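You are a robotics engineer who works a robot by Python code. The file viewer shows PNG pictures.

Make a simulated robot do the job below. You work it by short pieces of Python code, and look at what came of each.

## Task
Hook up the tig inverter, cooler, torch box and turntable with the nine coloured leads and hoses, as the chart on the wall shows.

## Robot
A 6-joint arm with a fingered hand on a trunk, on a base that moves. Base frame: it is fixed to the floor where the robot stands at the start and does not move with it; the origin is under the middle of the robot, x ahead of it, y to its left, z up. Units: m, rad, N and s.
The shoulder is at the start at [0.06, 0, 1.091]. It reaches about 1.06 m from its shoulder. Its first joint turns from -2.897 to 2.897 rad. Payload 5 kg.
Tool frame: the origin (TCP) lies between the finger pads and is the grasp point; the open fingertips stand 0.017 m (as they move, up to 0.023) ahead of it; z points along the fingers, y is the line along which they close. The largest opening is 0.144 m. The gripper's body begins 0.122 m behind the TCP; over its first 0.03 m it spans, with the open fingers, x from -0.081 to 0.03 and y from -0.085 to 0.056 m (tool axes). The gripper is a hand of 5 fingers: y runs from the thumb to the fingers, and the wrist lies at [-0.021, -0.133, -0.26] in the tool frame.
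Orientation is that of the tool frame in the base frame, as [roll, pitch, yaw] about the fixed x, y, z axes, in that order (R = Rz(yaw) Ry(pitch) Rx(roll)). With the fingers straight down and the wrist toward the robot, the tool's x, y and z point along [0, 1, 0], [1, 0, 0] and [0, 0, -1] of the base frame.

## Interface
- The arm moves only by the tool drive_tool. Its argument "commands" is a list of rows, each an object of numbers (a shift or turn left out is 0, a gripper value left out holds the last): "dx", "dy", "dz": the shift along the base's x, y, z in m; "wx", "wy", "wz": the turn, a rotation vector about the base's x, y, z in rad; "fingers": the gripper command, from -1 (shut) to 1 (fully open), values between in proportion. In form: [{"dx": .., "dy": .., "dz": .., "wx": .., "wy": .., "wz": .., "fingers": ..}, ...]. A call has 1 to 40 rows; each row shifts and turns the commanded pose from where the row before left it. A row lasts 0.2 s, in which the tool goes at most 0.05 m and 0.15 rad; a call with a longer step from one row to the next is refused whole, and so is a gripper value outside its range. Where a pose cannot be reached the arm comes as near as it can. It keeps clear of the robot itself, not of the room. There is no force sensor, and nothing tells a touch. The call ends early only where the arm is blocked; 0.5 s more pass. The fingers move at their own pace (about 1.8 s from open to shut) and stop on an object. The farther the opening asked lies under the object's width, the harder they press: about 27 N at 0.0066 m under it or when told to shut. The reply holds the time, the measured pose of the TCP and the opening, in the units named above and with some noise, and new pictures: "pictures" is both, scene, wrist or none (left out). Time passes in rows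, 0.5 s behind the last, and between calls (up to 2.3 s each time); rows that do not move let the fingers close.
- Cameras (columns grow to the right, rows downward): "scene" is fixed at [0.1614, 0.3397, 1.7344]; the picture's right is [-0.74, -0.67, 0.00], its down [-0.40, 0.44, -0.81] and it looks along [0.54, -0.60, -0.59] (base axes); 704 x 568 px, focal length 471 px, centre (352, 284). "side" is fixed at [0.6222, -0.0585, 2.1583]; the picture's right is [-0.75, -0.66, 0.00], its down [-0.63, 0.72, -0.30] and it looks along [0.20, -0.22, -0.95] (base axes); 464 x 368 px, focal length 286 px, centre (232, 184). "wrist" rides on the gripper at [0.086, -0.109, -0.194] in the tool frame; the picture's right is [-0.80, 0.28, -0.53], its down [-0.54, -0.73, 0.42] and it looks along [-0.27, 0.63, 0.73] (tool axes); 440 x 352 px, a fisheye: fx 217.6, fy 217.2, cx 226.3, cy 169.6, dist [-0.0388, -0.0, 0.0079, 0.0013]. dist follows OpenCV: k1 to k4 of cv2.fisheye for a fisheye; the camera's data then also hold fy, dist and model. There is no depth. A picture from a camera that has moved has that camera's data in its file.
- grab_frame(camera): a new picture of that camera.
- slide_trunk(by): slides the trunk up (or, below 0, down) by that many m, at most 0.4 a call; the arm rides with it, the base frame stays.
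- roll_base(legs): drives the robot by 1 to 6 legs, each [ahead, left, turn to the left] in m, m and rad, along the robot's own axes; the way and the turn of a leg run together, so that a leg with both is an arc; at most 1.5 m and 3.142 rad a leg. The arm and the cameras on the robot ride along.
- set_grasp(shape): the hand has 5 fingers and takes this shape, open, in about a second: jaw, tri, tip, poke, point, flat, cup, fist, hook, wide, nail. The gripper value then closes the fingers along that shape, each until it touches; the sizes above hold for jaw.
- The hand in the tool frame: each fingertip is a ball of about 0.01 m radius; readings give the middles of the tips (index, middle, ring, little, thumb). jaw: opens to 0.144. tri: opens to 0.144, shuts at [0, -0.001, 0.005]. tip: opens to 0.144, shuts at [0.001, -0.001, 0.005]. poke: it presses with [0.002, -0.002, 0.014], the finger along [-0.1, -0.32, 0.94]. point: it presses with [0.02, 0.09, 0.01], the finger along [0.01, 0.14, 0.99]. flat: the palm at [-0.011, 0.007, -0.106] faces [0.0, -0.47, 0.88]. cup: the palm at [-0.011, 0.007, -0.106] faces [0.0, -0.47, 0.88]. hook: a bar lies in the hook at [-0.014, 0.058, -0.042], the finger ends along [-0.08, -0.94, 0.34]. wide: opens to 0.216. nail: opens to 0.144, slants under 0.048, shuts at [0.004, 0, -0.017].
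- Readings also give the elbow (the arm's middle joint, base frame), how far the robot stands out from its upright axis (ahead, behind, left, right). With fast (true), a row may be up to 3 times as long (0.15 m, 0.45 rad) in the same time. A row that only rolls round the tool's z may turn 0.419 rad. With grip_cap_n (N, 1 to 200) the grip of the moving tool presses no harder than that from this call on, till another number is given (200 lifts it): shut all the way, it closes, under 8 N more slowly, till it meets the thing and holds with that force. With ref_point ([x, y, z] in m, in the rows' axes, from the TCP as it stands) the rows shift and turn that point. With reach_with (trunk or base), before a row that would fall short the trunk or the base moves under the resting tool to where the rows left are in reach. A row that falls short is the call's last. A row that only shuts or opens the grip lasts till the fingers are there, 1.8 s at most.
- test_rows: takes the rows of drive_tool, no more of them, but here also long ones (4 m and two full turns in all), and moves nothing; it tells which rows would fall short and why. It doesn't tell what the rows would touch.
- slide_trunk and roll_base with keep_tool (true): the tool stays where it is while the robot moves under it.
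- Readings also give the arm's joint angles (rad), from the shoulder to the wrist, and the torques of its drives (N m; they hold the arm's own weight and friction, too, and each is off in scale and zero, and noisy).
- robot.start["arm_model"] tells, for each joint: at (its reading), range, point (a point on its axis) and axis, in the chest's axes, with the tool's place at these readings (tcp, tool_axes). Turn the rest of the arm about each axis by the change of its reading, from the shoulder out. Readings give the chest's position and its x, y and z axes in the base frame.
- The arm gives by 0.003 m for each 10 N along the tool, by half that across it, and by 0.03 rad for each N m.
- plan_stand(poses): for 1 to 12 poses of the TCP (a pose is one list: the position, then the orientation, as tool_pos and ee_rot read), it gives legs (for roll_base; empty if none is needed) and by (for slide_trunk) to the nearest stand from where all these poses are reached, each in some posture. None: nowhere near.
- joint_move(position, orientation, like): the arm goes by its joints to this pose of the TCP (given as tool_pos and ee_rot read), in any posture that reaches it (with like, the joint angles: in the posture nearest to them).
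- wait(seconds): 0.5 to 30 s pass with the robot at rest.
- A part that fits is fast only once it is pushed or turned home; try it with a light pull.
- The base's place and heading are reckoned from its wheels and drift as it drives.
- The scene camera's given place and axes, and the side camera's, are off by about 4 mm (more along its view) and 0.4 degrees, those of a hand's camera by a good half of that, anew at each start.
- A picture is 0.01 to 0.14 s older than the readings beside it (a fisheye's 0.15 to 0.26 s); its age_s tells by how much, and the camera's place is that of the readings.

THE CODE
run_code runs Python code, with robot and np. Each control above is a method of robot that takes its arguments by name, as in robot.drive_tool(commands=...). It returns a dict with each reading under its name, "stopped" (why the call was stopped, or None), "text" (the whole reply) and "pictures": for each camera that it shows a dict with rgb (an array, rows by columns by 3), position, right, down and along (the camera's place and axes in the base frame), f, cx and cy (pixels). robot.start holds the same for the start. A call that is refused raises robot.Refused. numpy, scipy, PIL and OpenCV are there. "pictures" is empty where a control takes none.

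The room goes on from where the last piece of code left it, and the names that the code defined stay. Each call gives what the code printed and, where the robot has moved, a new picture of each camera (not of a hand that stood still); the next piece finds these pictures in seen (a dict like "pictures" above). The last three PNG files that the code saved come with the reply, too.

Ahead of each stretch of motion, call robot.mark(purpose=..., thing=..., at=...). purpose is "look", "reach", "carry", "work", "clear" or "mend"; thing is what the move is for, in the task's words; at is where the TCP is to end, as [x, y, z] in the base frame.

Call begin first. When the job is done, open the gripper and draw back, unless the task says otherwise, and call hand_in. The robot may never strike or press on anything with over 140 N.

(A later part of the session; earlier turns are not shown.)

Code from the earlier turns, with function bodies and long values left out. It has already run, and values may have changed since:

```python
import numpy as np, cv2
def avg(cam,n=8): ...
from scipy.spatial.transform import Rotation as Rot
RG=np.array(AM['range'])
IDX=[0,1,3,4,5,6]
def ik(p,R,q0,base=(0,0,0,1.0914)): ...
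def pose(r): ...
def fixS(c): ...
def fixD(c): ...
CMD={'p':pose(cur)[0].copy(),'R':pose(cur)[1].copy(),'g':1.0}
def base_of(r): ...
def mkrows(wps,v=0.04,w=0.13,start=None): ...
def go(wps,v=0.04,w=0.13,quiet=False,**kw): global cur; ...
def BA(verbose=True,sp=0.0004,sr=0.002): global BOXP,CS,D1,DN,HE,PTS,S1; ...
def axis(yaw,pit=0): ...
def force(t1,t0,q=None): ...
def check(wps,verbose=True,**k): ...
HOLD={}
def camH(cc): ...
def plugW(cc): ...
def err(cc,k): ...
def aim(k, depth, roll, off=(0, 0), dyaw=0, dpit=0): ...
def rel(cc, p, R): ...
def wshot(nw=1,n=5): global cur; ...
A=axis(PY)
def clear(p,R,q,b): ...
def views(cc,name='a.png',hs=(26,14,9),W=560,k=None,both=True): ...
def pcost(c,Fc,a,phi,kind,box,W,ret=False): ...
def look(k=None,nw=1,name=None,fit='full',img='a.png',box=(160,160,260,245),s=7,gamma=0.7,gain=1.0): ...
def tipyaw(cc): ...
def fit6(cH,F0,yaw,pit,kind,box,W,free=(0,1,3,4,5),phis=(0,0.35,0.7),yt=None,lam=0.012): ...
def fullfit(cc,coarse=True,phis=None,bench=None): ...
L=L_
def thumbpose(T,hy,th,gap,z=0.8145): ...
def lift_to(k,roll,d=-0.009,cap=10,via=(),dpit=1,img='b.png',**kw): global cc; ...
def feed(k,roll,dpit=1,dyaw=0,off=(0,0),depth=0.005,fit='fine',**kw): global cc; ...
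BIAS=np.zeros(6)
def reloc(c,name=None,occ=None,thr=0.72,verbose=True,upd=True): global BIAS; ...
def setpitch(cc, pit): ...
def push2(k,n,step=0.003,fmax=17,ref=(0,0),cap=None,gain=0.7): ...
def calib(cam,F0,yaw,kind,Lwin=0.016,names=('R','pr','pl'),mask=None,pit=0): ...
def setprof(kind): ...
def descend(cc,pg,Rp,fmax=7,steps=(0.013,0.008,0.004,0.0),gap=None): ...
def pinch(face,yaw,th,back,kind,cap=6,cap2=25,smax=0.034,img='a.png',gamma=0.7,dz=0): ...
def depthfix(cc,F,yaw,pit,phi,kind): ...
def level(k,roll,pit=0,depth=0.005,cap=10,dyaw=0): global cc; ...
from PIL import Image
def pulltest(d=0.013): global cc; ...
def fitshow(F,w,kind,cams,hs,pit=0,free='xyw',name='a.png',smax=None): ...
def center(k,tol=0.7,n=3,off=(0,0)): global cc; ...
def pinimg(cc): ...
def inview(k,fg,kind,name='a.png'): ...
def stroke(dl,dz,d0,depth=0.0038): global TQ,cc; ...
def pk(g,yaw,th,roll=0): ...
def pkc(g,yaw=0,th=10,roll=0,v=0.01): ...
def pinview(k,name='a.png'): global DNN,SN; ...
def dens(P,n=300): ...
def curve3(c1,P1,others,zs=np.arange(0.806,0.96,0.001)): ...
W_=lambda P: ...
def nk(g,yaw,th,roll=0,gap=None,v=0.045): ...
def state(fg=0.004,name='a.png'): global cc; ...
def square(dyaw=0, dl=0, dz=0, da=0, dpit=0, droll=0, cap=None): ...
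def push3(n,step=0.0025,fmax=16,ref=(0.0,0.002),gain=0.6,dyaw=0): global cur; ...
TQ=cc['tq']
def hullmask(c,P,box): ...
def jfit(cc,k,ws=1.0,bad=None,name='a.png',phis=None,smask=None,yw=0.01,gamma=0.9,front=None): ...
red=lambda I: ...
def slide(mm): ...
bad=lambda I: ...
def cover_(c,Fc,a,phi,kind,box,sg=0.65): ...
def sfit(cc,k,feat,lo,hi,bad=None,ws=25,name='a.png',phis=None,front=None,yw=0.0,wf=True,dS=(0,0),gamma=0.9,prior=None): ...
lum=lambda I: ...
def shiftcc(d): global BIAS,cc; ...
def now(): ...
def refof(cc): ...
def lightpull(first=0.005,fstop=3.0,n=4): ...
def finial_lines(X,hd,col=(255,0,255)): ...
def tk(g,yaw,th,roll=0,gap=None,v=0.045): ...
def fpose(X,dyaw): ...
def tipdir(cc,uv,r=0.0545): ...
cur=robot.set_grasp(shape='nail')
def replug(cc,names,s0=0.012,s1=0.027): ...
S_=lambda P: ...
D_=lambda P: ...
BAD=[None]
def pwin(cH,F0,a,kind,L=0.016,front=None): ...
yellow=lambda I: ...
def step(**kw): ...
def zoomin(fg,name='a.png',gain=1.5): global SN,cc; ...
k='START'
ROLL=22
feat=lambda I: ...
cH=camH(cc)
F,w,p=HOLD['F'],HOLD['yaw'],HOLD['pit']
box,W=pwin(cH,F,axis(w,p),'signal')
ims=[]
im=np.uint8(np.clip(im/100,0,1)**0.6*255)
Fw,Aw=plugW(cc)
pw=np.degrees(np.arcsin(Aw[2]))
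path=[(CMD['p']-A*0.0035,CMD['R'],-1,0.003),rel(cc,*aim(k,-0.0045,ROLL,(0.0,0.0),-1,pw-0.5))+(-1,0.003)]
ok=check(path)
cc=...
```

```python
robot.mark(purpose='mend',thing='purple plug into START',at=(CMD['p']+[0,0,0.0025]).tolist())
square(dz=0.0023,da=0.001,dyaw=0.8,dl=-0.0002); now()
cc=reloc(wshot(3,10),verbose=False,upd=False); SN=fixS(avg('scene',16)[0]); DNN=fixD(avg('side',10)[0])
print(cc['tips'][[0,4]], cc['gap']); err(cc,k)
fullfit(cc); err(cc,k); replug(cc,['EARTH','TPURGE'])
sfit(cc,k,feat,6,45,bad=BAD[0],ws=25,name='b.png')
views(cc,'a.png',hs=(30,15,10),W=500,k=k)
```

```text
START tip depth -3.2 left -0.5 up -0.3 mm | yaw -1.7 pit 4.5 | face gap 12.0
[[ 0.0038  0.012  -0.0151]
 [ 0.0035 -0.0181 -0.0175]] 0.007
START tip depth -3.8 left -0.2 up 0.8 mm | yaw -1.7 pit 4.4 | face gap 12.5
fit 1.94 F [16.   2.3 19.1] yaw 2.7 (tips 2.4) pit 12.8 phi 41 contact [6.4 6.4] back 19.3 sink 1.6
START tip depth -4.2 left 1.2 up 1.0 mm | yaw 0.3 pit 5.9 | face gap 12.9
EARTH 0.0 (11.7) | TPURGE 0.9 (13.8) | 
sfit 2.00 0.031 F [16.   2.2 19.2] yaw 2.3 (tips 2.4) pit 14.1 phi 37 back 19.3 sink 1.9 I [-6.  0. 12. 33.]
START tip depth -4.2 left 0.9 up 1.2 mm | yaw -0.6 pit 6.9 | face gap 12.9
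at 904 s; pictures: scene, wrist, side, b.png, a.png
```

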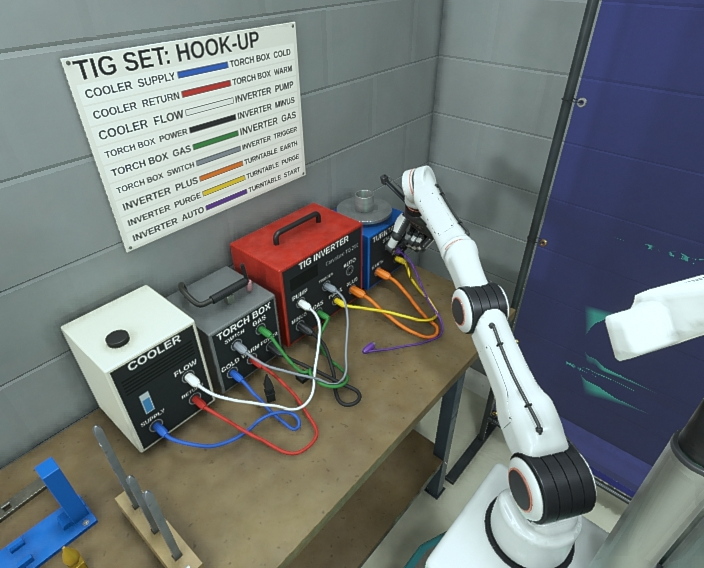

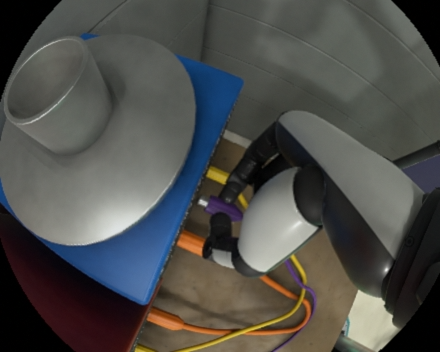

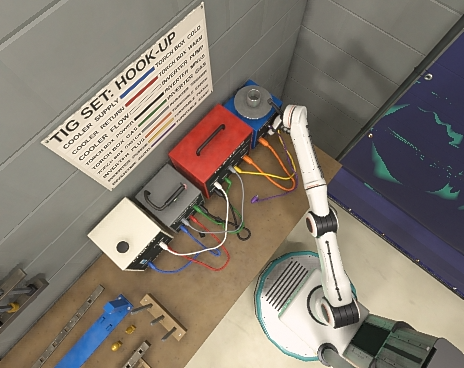

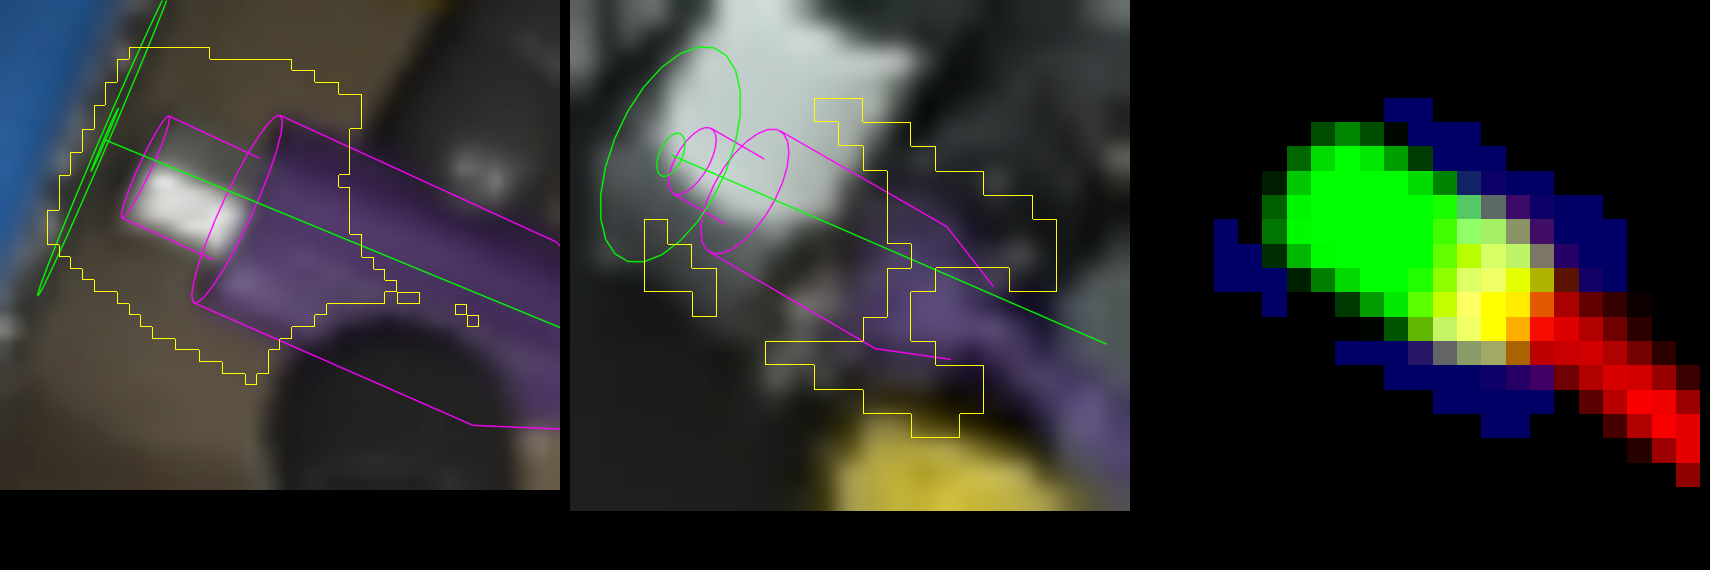

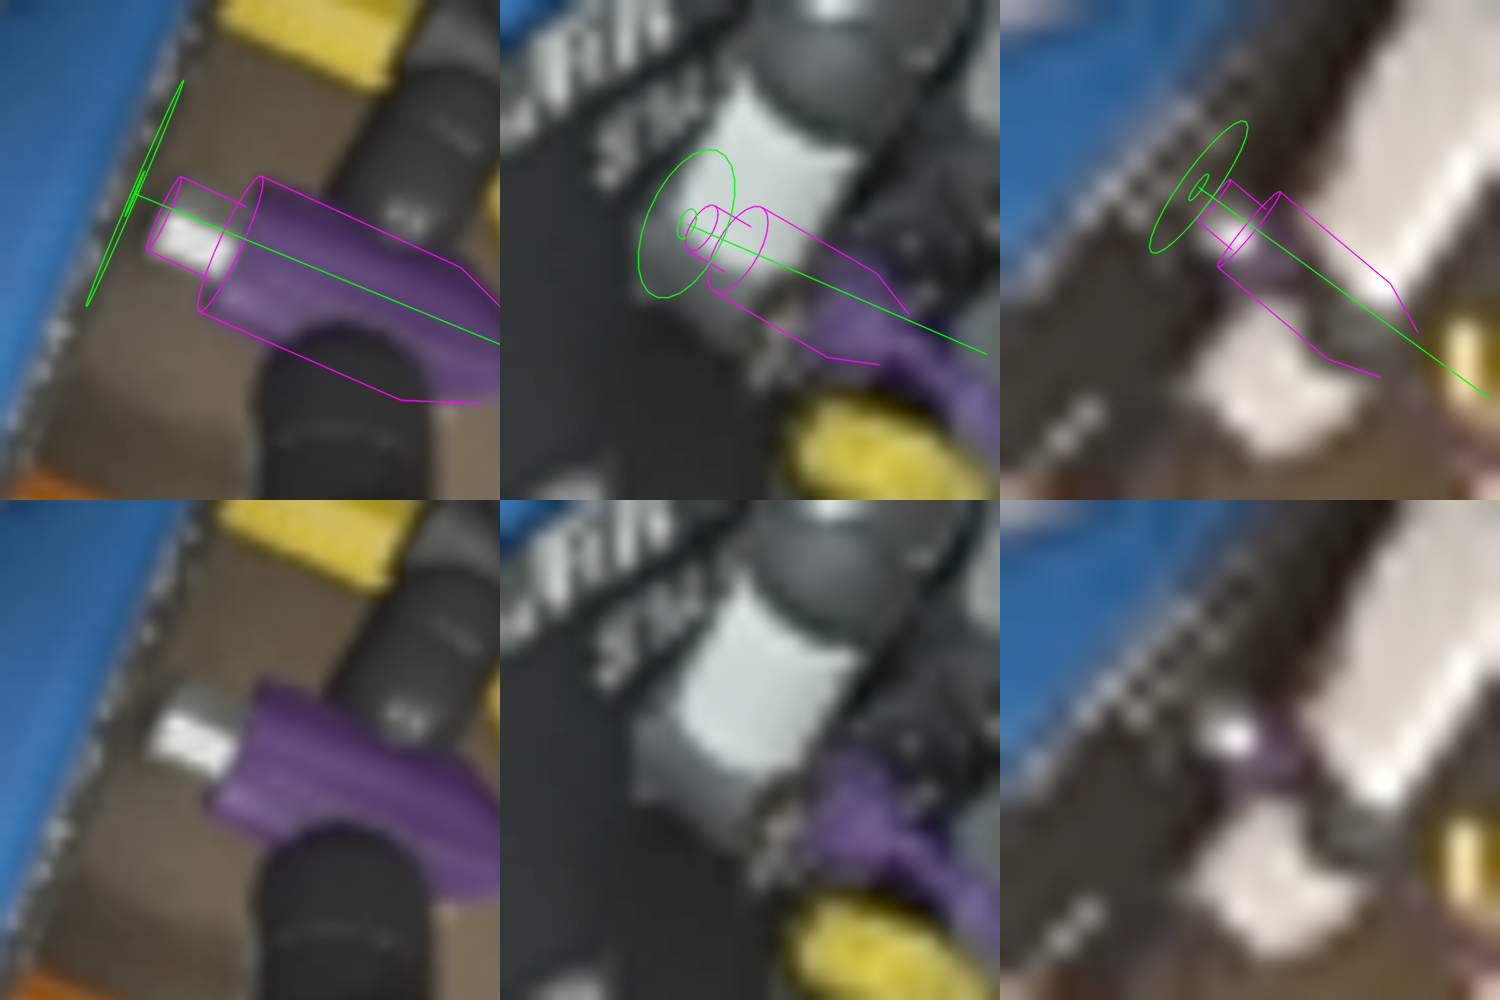

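```python
stroke(-0.0006,-0.0012,-0.0042,0.0030)
SN=fixS(avg('scene',8)[0]); DNN=fixD(avg('side',6)[0]); views(cc,'b.png',hs=(30,15,10),W=500,k=k)
```

```text
rings 0 corr [0.4 1.4 0.5] gap 0.0077 START tip depth -0.4 left 1.0 up 0.3 mm | yaw -0.6 pit 6.9 | face gap 9.1
[ 2.  -0.7 -0.3]
at 905 s; pictures: scene, wrist, side, a.png, b.png
```

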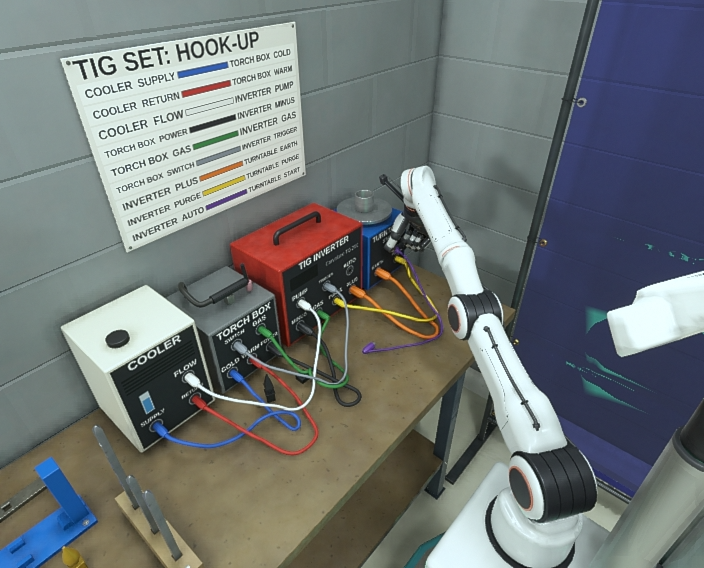

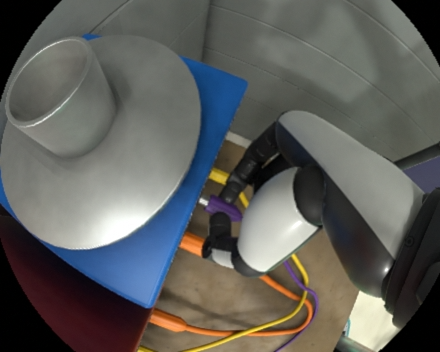

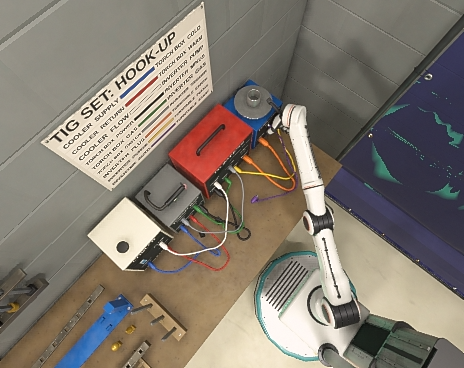

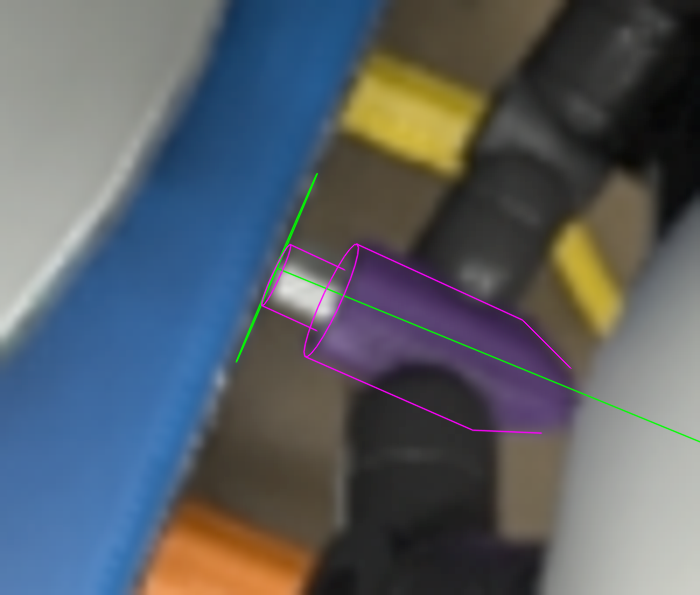

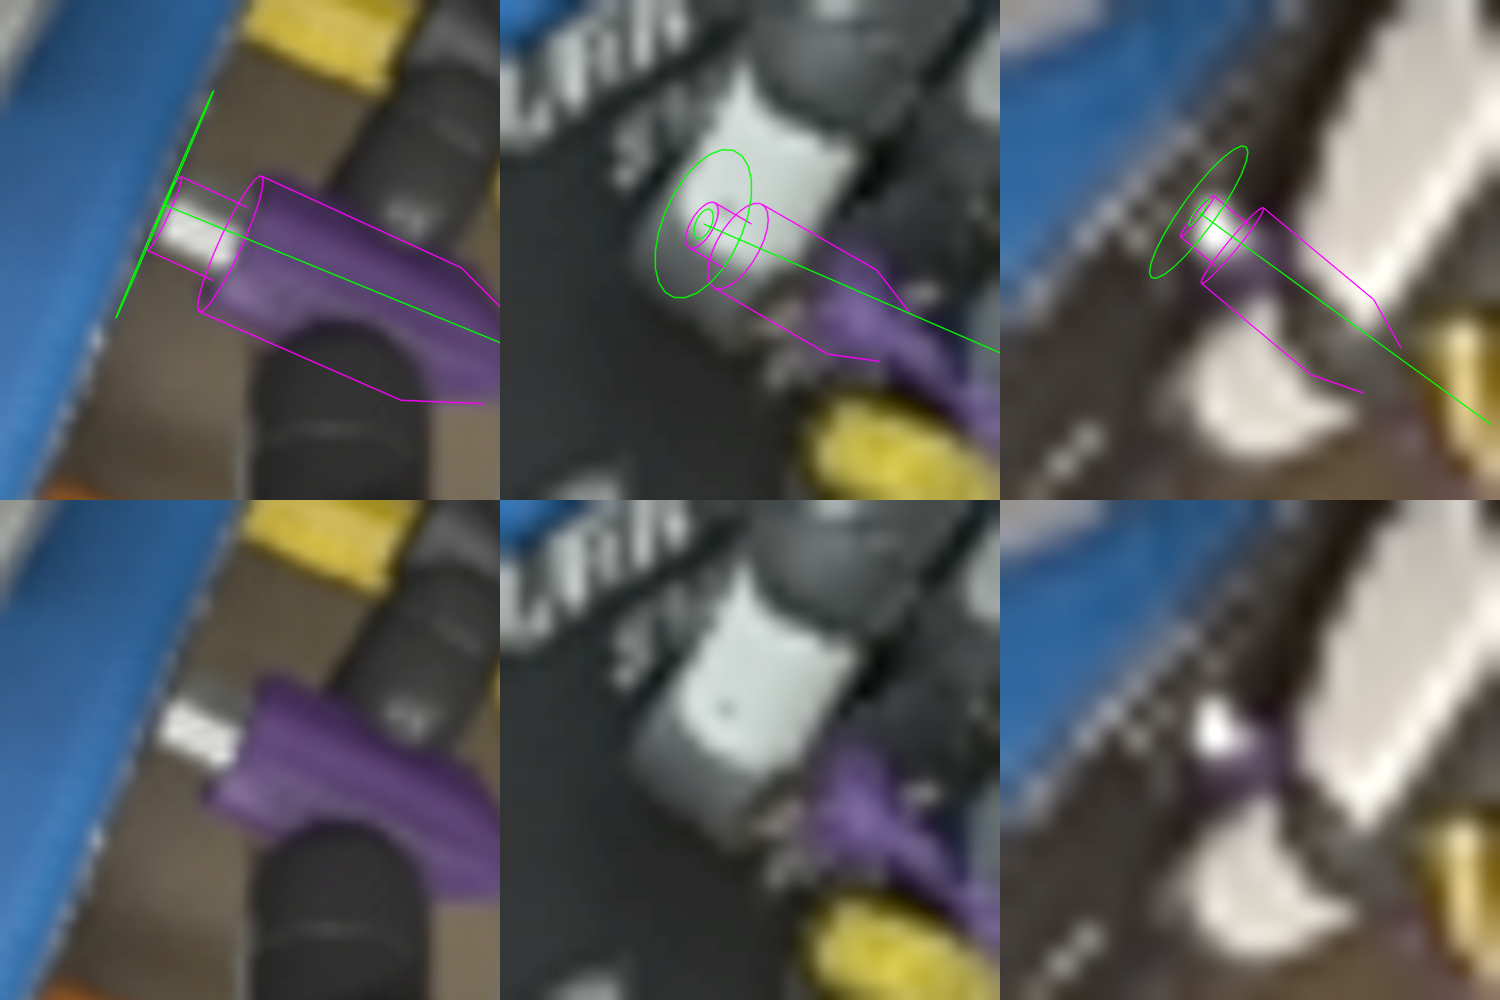

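```python
print(cur['text'])
p,R=pose(cur); print((p-CMD['p'])*1e3)
try:
    t=robot.test_rows(commands=[dict(dx=0.003),dict(dx=0.003),dict(dx=0.003),dict(dx=0.003),dict(dx=0.003),dict(dx=0.003)]); print(t['text'])
except Exception as e: print(e)
print(RG[IDX])
```

```text
time: 905.5
tool_pos: [0.9227, -0.6848, 0.919]
ee_rot: [-2.757, -0.266, -0.094]
finger_gap: 0.0077
shape: nail
fingertips: [[0.0056, 0.0121, -0.0154], [-0.0116, -0.0035, -0.0836], [-0.0356, -0.0062, -0.0927], [-0.0527, -0.007, -0.1002], [0.0035, -0.0181, -0.0175]]
joint angles: [0.607, 1.168, 0.0, 0.157, -0.646, 1.756, 0.552]
joint torques: [0.69, -44.83, 1.29, -14.55, -0.35, -1.43, -0.22]
elbow: [0.5043, -0.4311, 1.0585]
trunk travel left (down, up): [-0.365, 0.225]
robot x, y, heading: [0.1617, -0.2373, 0.011]
stands out: [0.796, 0.319, 0.319, 0.553]
chest position: [0.1652, -0.2391, 0.9543]
chest axes: [[1.0, 0.0093, -0.0015], [-0.0093, 1.0, 0.001], [0.0016, -0.001, 1.0]]
[-0.222   1.8493  0.5381]
would fall short: row 4, 6 (row 4: the arm is stretched; short by 0.005 m and 0.0 rad; the last pose is in reach with the trunk moved by 0.05 m; with reach_with the robot looks for a place from which the rows are in reach)
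fingertips at the last pose, as now bent (base frame): [[0.941, -0.701, 0.929], [0.905, -0.709, 0.992], [0.88, -0.708, 0.994], [0.861, -0.708, 0.996], [0.939, -0.673, 0.942]]
[[-2.8623  2.8623]
 [-1.4661  2.0595]
 [ 0.0349  2.5656]
 [-2.8623  2.8623]
 [-2.8623  2.8623]
 [-3.002   3.002 ]]
at 905 s; pictures: scene, wrist, side
```

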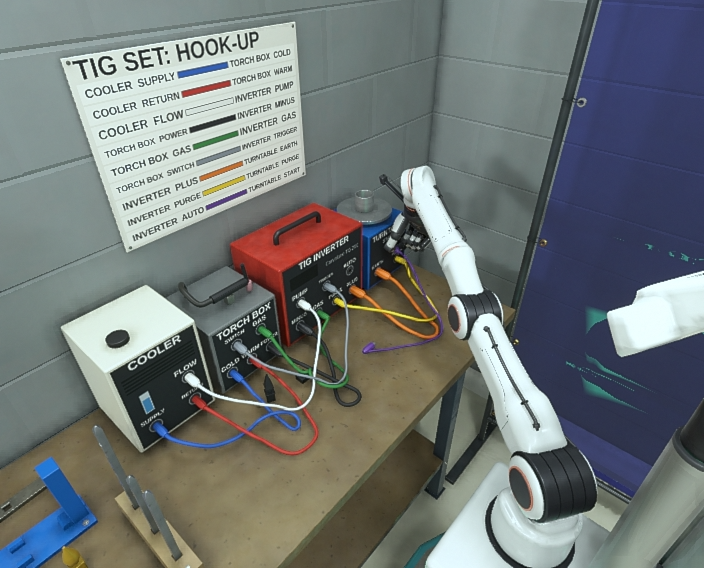

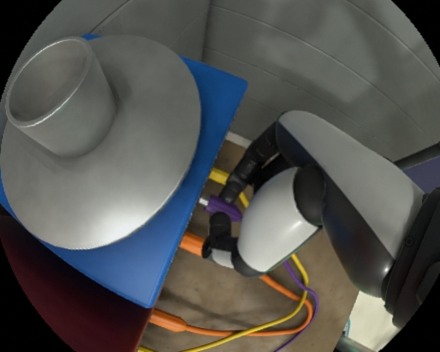

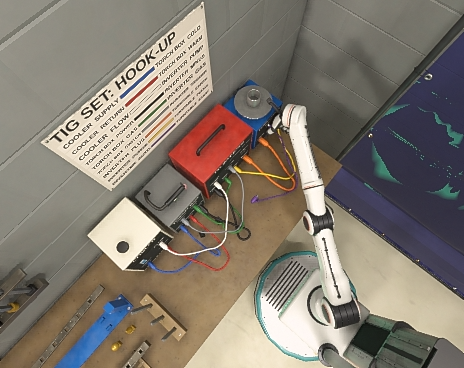

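```python
B=np.array(cur['fingertips'])[[0,4]].mean(0); g=CMD['p']+CMD['R']@B
for dr in (-4,-8,-12):
    R=Rot.from_rotvec(np.radians(dr)*A).as_matrix()@CMD['R']
    print(dr,end=' '); check([(g-R@B,R,-1,0.002),(g+A*0.018-R@B,R,-1,0.002)])
robot.mark(purpose='work',thing='purple plug into START',at=(CMD['p']+A*0.01).tolist())
step(droll=-4.5,dl=-0.0003)
cc=look(k,fit=None,img='a.png',gamma=0.8); print(cur['joint angles'],(pose(cur)[0]-CMD['p'])*1e3)
```

```text
-4 rows 10 ikerr 0.0053 jump 0.12 marg 0.00 qend [ 0.58  1.15  0.21 -0.67  1.65  0.62] clear {'knuckle-tt': 8, 'thumb-tt': 9, 'thumb-plate': 18}
-8 rows 11 ikerr 0.0130 jump 0.12 marg 0.00 qend [ 0.56  1.24  0.03 -0.76  1.72  0.59] clear {'knuckle-tt': 8, 'thumb-tt': 9, 'thumb-plate': 20, 'knuckle-plate': 30}
-12 rows 11 ikerr 0.0207 jump 0.12 marg 0.00 qend [ 0.53  1.25  0.03 -0.82  1.7   0.61] clear {'knuckle-tt': 8, 'thumb-tt': 9, 'thumb-plate': 21, 'knuckle-plate': 27}
Traceback (most recent call last):
  File "code395", line 6, in <module>
    step(droll=-4.5,dl=-0.0003)
    ~~~~^^^^^^^^^^^^^^^^^^^^^^^
  File "code371", line 2, in step
    square(**kw); f=force(cur['joint torques'],TQ); p,R=pose(cur); T=p+BIAS[:3]/0.85+np.array(cur['fingertips'])[[0,4]]@R.T-PTS[k]
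    ~~~~~~^^^^^^
  File "code313", line 5, in square
    path=[(g+L*dl+A*da+[0,0,dz]-R@B,R,-1,0.002)]; assert check(path,verbose=False)
                                                         ~~~~~^^^^^^^^^^^^^^^^^^^^
AssertionError
at 905 s; pictures: none, as the robot has not moved
```

```python
print('wrist',CMD['p']+CMD['R']@[-0.021,-0.133,-0.26])
for nm,v in (('roll',A),('yaw',np.array([0,0,1.])),('pit',-L)):
    for dr in (-4,0,4,8):
        R=Rot.from_rotvec(np.radians(dr)*v).as_matrix()@CMD['R']
        print(nm,dr,end=' '); check([(g-R@B,R,-1,0.002),(g+A*0.018-R@B,R,-1,0.002)])
```

```text
wrist [ 0.8285 -0.6507  1.1933]
roll -4 rows 10 ikerr 0.0053 jump 0.12 marg 0.00 qend [ 0.58  1.15  0.21 -0.67  1.65  0.62] clear {'knuckle-tt': 8, 'thumb-tt': 9, 'thumb-plate': 18}
roll 0 rows 10 ikerr 0.0104 jump 0.05 marg 0.17 qend [ 0.6   1.15  0.21 -0.62  1.68  0.6 ] clear {'knuckle-tt': 8, 'thumb-tt': 9, 'thumb-plate': 17}
roll 4 rows 10 ikerr 0.0180 jump 0.06 marg 0.17 qend [ 0.62  1.15  0.21 -0.57  1.71  0.58] clear {'knuckle-tt': 8, 'thumb-tt': 9, 'thumb-plate': 16}
roll 8 rows 11 ikerr 0.0256 jump 0.06 marg 0.17 qend [ 0.63  1.15  0.21 -0.52  1.74  0.57] clear {'knuckle-tt': 8, 'thumb-tt': 9, 'thumb-plate': 15}
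yaw -4 rows 10 ikerr 0.0097 jump 0.07 marg 0.10 qend [ 0.59  1.15  0.21 -0.66  1.7   0.67] clear {'thumb-tt': 7, 'knuckle-tt': 13, 'thumb-plate': 16}
yaw 0 rows 10 ikerr 0.0104 jump 0.05 marg 0.17 qend [ 0.6   1.15  0.21 -0.62  1.68  0.6 ] clear {'knuckle-tt': 8, 'thumb-tt': 9, 'thumb-plate': 17}
yaw 4 rows 10 ikerr 0.0116 jump 0.06 marg 0.17 qend [ 0.6   1.15  0.21 -0.59  1.67  0.53] clear {'knuckle-tt': 2, 'thumb-tt': 11, 'thumb-plate': 18}
yaw 8 rows 11 ikerr 0.0130 jump 0.07 marg 0.17 qend [ 0.61  1.15  0.21 -0.55  1.65  0.46] clear {'knuckle-tt': -3, 'thumb-tt': 12, 'thumb-plate': 19, 'knuckle-plate': 27}
pit -4 rows 10 ikerr 0.0220 jump 0.05 marg 0.17 qend [ 0.58  1.15  0.21 -0.68  1.72  0.58] clear {'knuckle-tt': 3, 'thumb-tt': 3, 'thumb-plate': 11}
pit 0 rows 10 ikerr 0.0104 jump 0.05 marg 0.17 qend [ 0.6   1.15  0.21 -0.62  1.68  0.6 ] clear {'knuckle-tt': 8, 'thumb-tt': 9, 'thumb-plate': 17}
pit 4 rows 10 ikerr 0.0090 jump 0.12 marg 0.00 qend [ 0.61  1.22  0.08 -0.59  1.71  0.58] clear {'knuckle-tt': 12, 'thumb-tt': 14, 'thumb-plate': 23}
pit 8 rows 11 ikerr 0.0203 jump 0.12 marg 0.00 qend [ 0.62  1.25  0.03 -0.54  1.69  0.58] clear {'knuckle-tt': 17, 'thumb-tt': 20, 'thumb-plate': 28}
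at 905 s; pictures: none, as the robot has not moved
```

```python
def check(wps,verbose=True,**k):
    rows,poses=mkrows(wps,**k); q=np.array(cur['joint angles']); b=base_of(cur); worst=0;jump=0;qs=[];cl={}
    for p,R,g in poses:
        qq=q.copy()
        if qq[3]<0.45: qq[1]-=(0.45-qq[3])*0.55; qq[3]=0.45
        q2,e=ik(p,R,qq,b); worst=max(worst,e); jump=max(jump,np.abs(q2-q).max()); q=q2; qs.append(q)
        for kk,d in clear(p,R,q,b).items(): cl[kk]=min(cl.get(kk,9),d)
    qs=np.array(qs); marg=np.minimum(qs-RG[:,0],RG[:,1]-qs)[:,IDX].min()
    if verbose: print('rows',len(rows),'ikerr %.4f jump %.2f marg %.2f'%(worst,jump,marg),'qend',np.round(q[IDX],2),'clear',{k:round(v*1e3) for k,v in sorted(cl.items(),key=lambda a:a[1]) if v<0.03})
    return worst<0.002 and min(cl.values())>0.003 and jump<0.7
for dr in (-4,-8,-12):
    R=Rot.from_rotvec(np.radians(dr)*A).as_matrix()@CMD['R']
    print(dr,end=' '); check([(g-R@B,R,-1,0.002)]); check([(g-R@B,R,-1,0.002),(g+A*0.018-R@B,R,-1,0.002)])
```

```text
-4 rows 1 ikerr 0.0000 jump 0.38 marg 0.50 qend [ 0.59  0.97  0.53 -0.6   1.47  0.71] clear {'knuckle-tt': 26, 'thumb-tt': 27}
rows 10 ikerr 0.0029 jump 0.38 marg 0.17 qend [ 0.58  1.15  0.21 -0.67  1.65  0.62] clear {'knuckle-tt': 8, 'thumb-tt': 9, 'thumb-plate': 18}
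-8 rows 2 ikerr 0.0000 jump 0.38 marg 0.50 qend [ 0.57  0.89  0.68 -0.63  1.35  0.79] clear {'knuckle-tt': 26, 'thumb-tt': 27}
rows 11 ikerr 0.0000 jump 0.38 marg 0.43 qend [ 0.56  1.01  0.47 -0.67  1.46  0.74] clear {'knuckle-tt': 8, 'thumb-tt': 9, 'thumb-plate': 20, 'knuckle-plate': 30}
-12 rows 2 ikerr 0.0000 jump 0.45 marg 0.57 qend [ 0.55  0.84  0.78 -0.68  1.25  0.88] clear {'knuckle-tt': 26, 'thumb-tt': 27}
rows 11 ikerr 0.0000 jump 0.45 marg 0.57 qend [ 0.53  0.93  0.63 -0.7   1.33  0.84] clear {'knuckle-tt': 8, 'thumb-tt': 9, 'thumb-plate': 21, 'knuckle-plate': 27}
at 905 s; pictures: none, as the robot has not moved
```

```python
robot.mark(purpose='work',thing='purple plug into START',at=(CMD['p']+A*0.01).tolist())
step(droll=-4.0,dl=-0.0003)
cc=look(k,nw=2,fit=None,img='a.png',gamma=0.8); print(cur['joint angles'],(pose(cur)[0]-CMD['p'])*1e3)
```

```text
[ 2.1 -0.4 -0.6] tips depth [-24.1 -26.6] mid l,z [0.1 0.2] toolx [0.0056 0.0036] gap 0.0076
rings 0 corr [0.4 1.4 0.5] gap 0.0074 START tip depth 1.8 left -1.2 up 0.8 mm | yaw -0.3 pit 6.8 | face gap 6.9
[0.597, 1.236, 0.0, 0.033, -0.702, 1.806, 0.525] [1.452  1.2438 0.7256]
at 907 s; pictures: scene, wrist, side, a.png
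```

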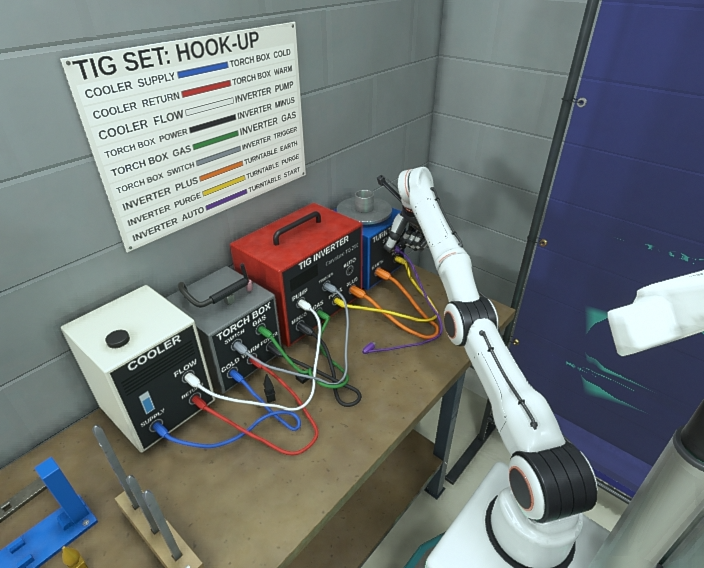

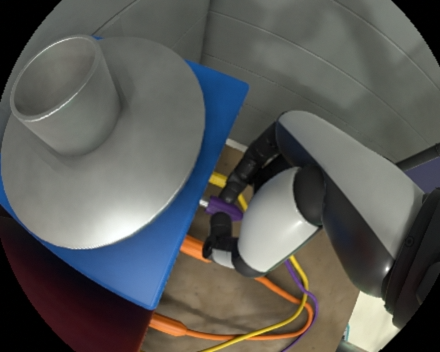

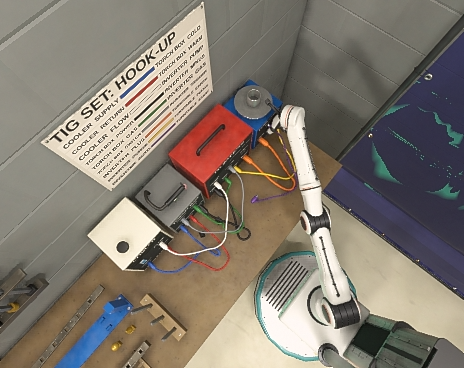

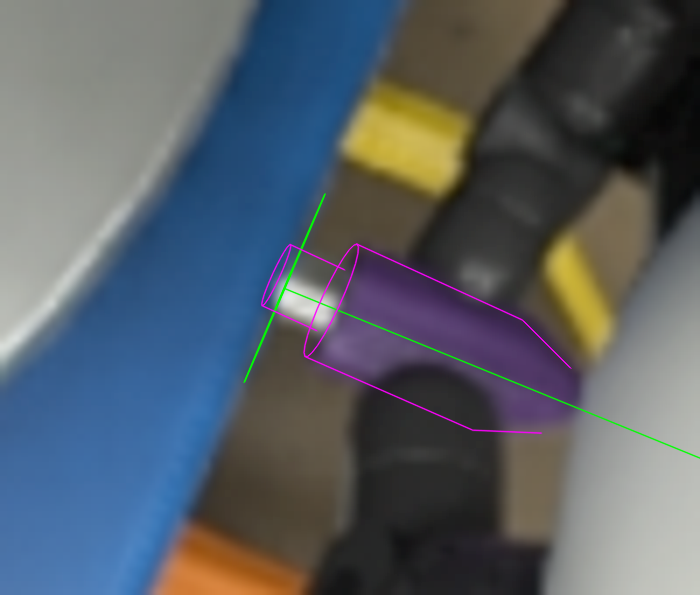

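```python
print(cur['text'])
p,R=pose(cur); print(np.degrees(Rot.from_matrix(R@CMD['R'].T).as_rotvec()))
b=base_of(cur); print(b)
B=np.array(cur['fingertips'])[[0,4]].mean(0); g=CMD['p']+CMD['R']@B
for da,dr in ((0,0),(0.004,0),(0.008,0),(0.012,0),(0.016,0),(0.016,-2),(0.016,-4)):
    R=Rot.from_rotvec(np.radians(dr)*A).as_matrix()@CMD['R']
    out=[]
    for q3 in (0.1,0.5):
        q=np.array(cur['joint angles']); q[1]-=(q3-q[3])*0.55; q[3]=q3
        q2,e=ik(g+A*da-R@B,R,q,b); out.append((round(q2[3],3),round(e*1e3,1)))
    rows,_=mkrows([(g+A*da-R@B,R,-1,0.002)],0.04,0.05) if da else ([dict(dx=0.0)],0)
    print(da,dr,out,robot.test_rows(commands=rows)['text'].split('\n')[0])
```

```text
time: 907.3
tool_pos: [0.9244, -0.6869, 0.919]
ee_rot: [-2.796, -0.269, -0.083]
finger_gap: 0.0074
shape: nail
fingertips: [[0.0056, 0.0121, -0.0154], [-0.0116, -0.0035, -0.0836], [-0.0356, -0.0062, -0.0927], [-0.0527, -0.007, -0.1002], [0.0046, -0.0185, -0.0169]]
joint angles: [0.597, 1.236, 0.0, 0.033, -0.702, 1.806, 0.525]
joint torques: [0.52, -45.45, 1.38, -14.98, -0.46, -1.89, -0.22]
elbow: [0.5104, -0.4293, 1.0368]
trunk travel left (down, up): [-0.365, 0.225]
robot x, y, heading: [0.1617, -0.2373, 0.011]
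stands out: [0.799, 0.319, 0.319, 0.552]
chest position: [0.1649, -0.238, 0.9563]
chest axes: [[1.0, 0.0093, -0.0015], [-0.0093, 1.0, 0.0009], [0.0015, -0.0009, 1.0]]
[ 2.1674  0.1715 -0.1505]
(0.1649, -0.238, np.float64(0.009299731894912906), 0.9563)
0 0 [(np.float64(0.035), np.float64(5.1)), (np.float64(0.527), np.float64(0.0))] every row is in reach
0.004 0 [(np.float64(0.035), np.float64(2.8)), (np.float64(0.471), np.float64(0.0))] every row is in reach
0.008 0 [(np.float64(0.035), np.float64(0.6)), (np.float64(0.399), np.float64(0.0))] would fall short: row 4 (row 4: the arm is stretched; short by 0.004 m and 0.0 rad; the last pose is in reach with the trunk moved by 0.05 m; with reach_with the robot looks for a place from which the rows are in reach)
0.012 0 [(np.float64(0.14), np.float64(0.0)), (np.float64(0.27), np.float64(0.0))] would fall short: row 4 (row 4: the arm is stretched; short by 0.004 m and 0.0 rad; the last pose is in reach with the trunk moved by 0.05 m; with reach_with the robot looks for a place from which the rows are in reach)
0.016 0 [(np.float64(0.205), np.float64(2.0)), (np.float64(0.205), np.float64(2.0))] would fall short: row 4, 7 (row 4: the arm is stretched; short by 0.004 m and 0.0 rad; the last pose is in reach with the trunk moved by 0.05 m; with reach_with the robot looks for a place from which the rows are in reach)
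0.016 -2 [(np.float64(0.042), np.float64(0.0)), (np.float64(0.368), np.float64(0.0))] every row is in reach
0.016 -4 [(np.float64(0.035), np.float64(3.6)), (np.float64(0.492), np.float64(0.0))] every row is in reach
at 907 s; pictures: scene, wrist, side
```

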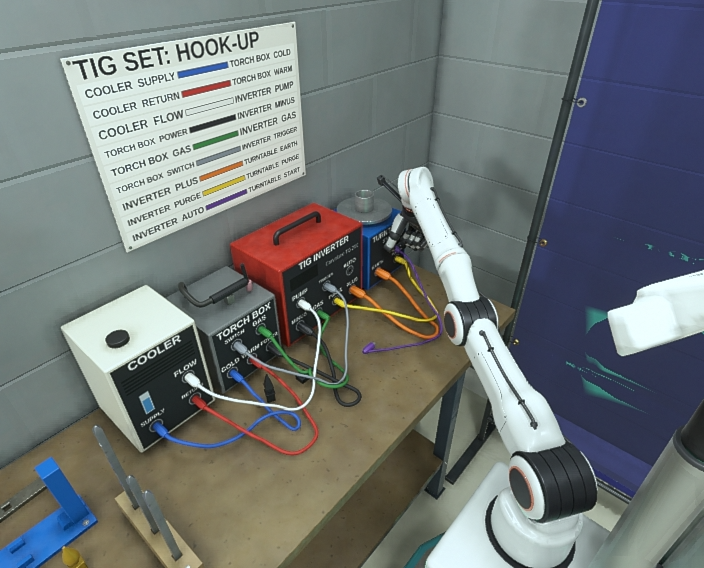

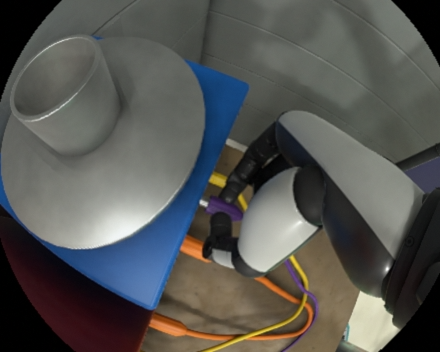

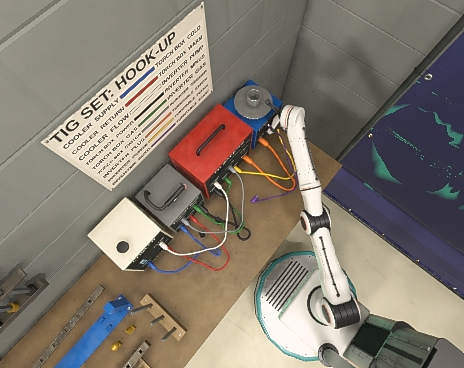

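```python
def push4(n,step=0.0022,fmax=12.5,ref=(0.0,0.002),gain=0.6,droll=-0.8,cap=None):
    global cur
    for i in range(n):
        p,R=pose(cur); CMD['R']=R; T=p+BIAS[:3]/0.85+np.array(cur['fingertips'])[[0,4]]@R.T-PTS[k]; g=T.mean(0)
        cor=-np.clip(gain*(np.array([g@L,g[2]])-ref),-0.0012,0.0012)
        B=np.array(cur['fingertips'])[[0,4]].mean(0); gg=CMD['p']+R@B; R2=Rot.from_rotvec(np.radians(droll)*A).as_matrix()@R
        go([(gg+L*cor[0]+A*step+[0,0,cor[1]]-R2@B,R2,-1,0.003)],w=0.05,quiet=True,**({} if cap is None else dict(grip_cap_n=cap))); f=force(cur['joint torques'],TQ)
        p,R=pose(cur); T=p+BIAS[:3]/0.85+np.array(cur['fingertips'])[[0,4]]@R.T-PTS[k]
        print(f,'tips depth',(T@A*1e3).round(1),'mid l,z',np.round([T.mean(0)@L*1e3,T.mean(0)[2]*1e3],1),'toolx',np.array(cur['fingertips'])[[0,4],0],'gap',cur['finger_gap'],'q3',cur['joint angles'][3],'roterr',np.degrees(Rot.from_matrix(R@R2.T).as_rotvec()).round(1),'tq',np.round(np.array(cur['joint torques'])-TQ,2)[IDX])
        if f[0]<-fmax: break
REF=refof(cc)
push4(1,step=0.0025,ref=REF,droll=-0.5,cap=20)
cc=look(k,nw=2,fit=None,img='a.png',gamma=0.8)
```

```text
ref [0.9 2.7] now [-0.1  0.2]
[-2.2 -0.  -2.4] tips depth [-21.1 -24.9] mid l,z [-0.4  2. ] toolx [0.0056 0.0027] gap 0.0074 q3 0.058 roterr [ 0.3 -0.2 -0.1] tq [-1.23 -2.51 -0.61  0.07 -0.74  0.17]
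rings 0 corr [0.4 1.4 0.5] gap 0.0074 START tip depth 4.8 left -0.3 up 1.8 mm | yaw -0.3 pit 7.0 | face gap 4.0
at 909 s; pictures: scene, wrist, side, a.png
```

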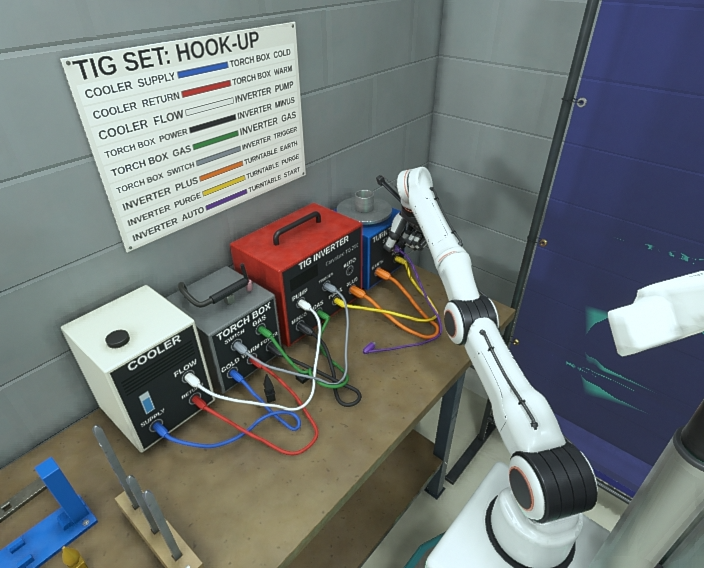

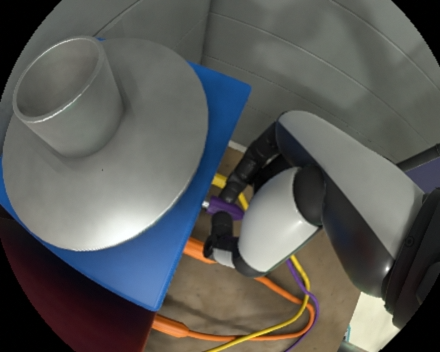

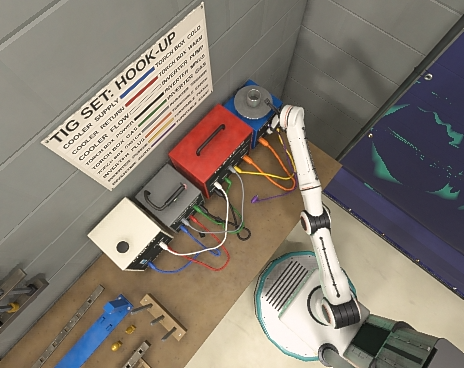

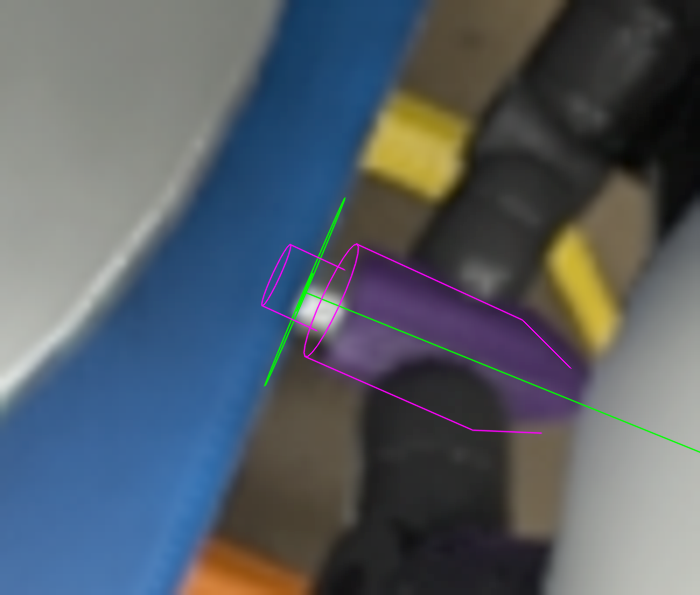

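```python
REF=np.array([0.0013,0.0025])
push4(3,step=0.0022,ref=REF,droll=-0.7,fmax=12.5)
state(0.0)
```

```text
[-6.1 -1.9 -2.8] tips depth [-20.5 -22.4] mid l,z [0.9 0.7] toolx [0.0046 0.0032] gap 0.0074 q3 0.052 roterr [ 0.   0.2 -0.1] tq [-4.32 -2.9  -1.12  1.05 -0.65  0.27]
[-7.9 -1.8 -1.8] tips depth [-18.4 -20.1] mid l,z [0.1 1.5] toolx [0.0046 0.0031] gap 0.0069 q3 0.058 roterr [ 0.1 -0.1 -0.3] tq [-5.01 -2.18 -0.73  1.5  -0.82  0.31]
[-6.7 -1.1 -2. ] tips depth [-16.9 -17.7] mid l,z [0.4 3.5] toolx [0.0047 0.0041] gap 0.0067 q3 0.045 roterr [-0.2  0.3  0.1] tq [-3.88 -2.1  -1.13  1.15 -0.68  0.26]
force [-4.5 -2.2 -2.3] gap 0.0067 [[-0.0166, -0.0138, -0.0015], [-0.0179, 0.0131, 0.0082]] [0.6 0.7 0.6]
at 912 s; pictures: scene, wrist, side, a.png
```

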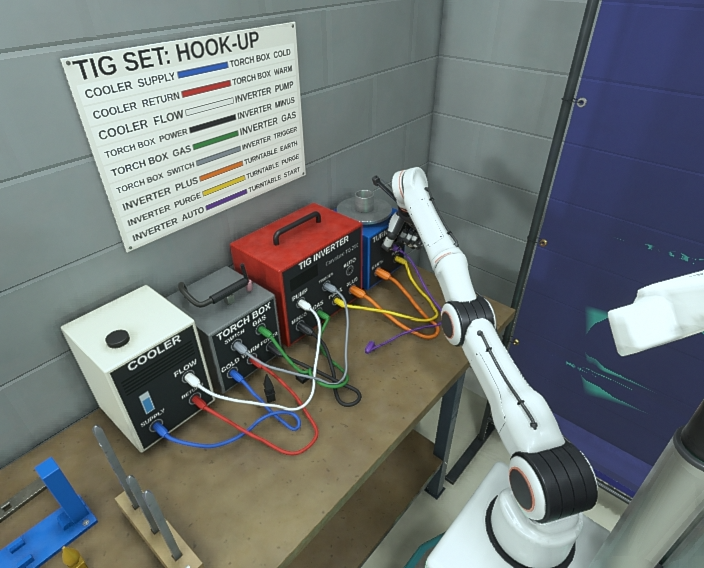

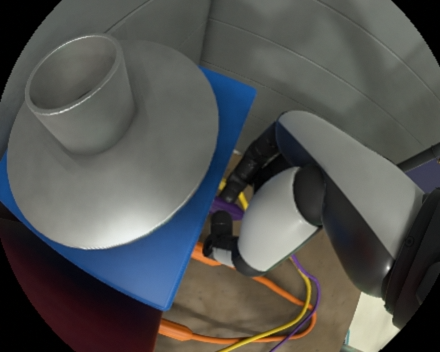

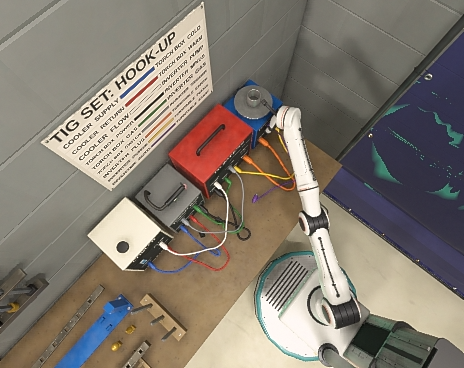

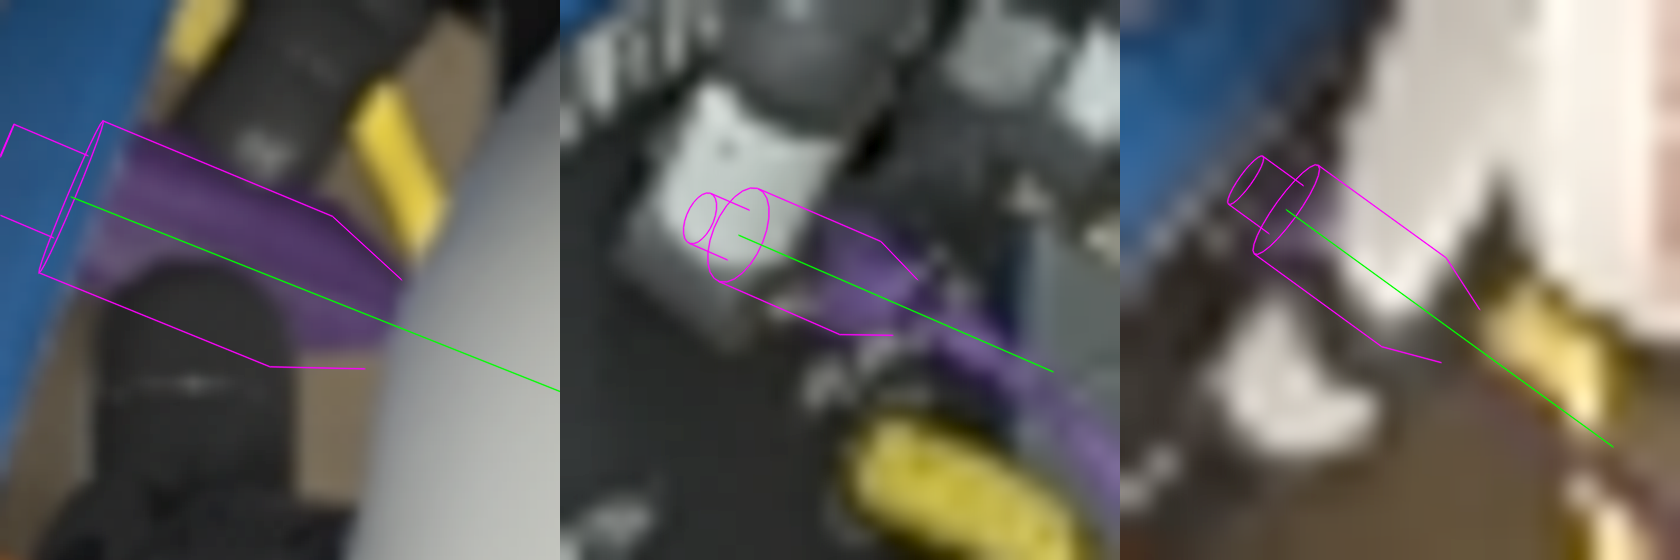

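```python
REF=np.array([0.001,0.0028])
push4(1,step=0.002,ref=REF,droll=-0.6,fmax=12.5)
state(0.0)
zoomin(0.0,'b.png')
```

```text
[-9.1 -1.6 -3.1] tips depth [-16.  -16.9] mid l,z [0.6 2.3] toolx [0.0047 0.0041] gap 0.0067 q3 0.049 roterr [ 0.4 -0.1  0.2] tq [-5.48 -3.4  -1.32  1.49 -1.15  0.37]
force [-12.2  -0.1  -2.9] gap 0.0067 [[-0.0159, -0.0133, -0.0021], [-0.0181, 0.0142, 0.008]] [-0.4  0.7 -0. ]
force [-12.3  -0.3  -2.9] gap 0.0067
at 913 s; pictures: scene, wrist, side, a.png, b.png
```

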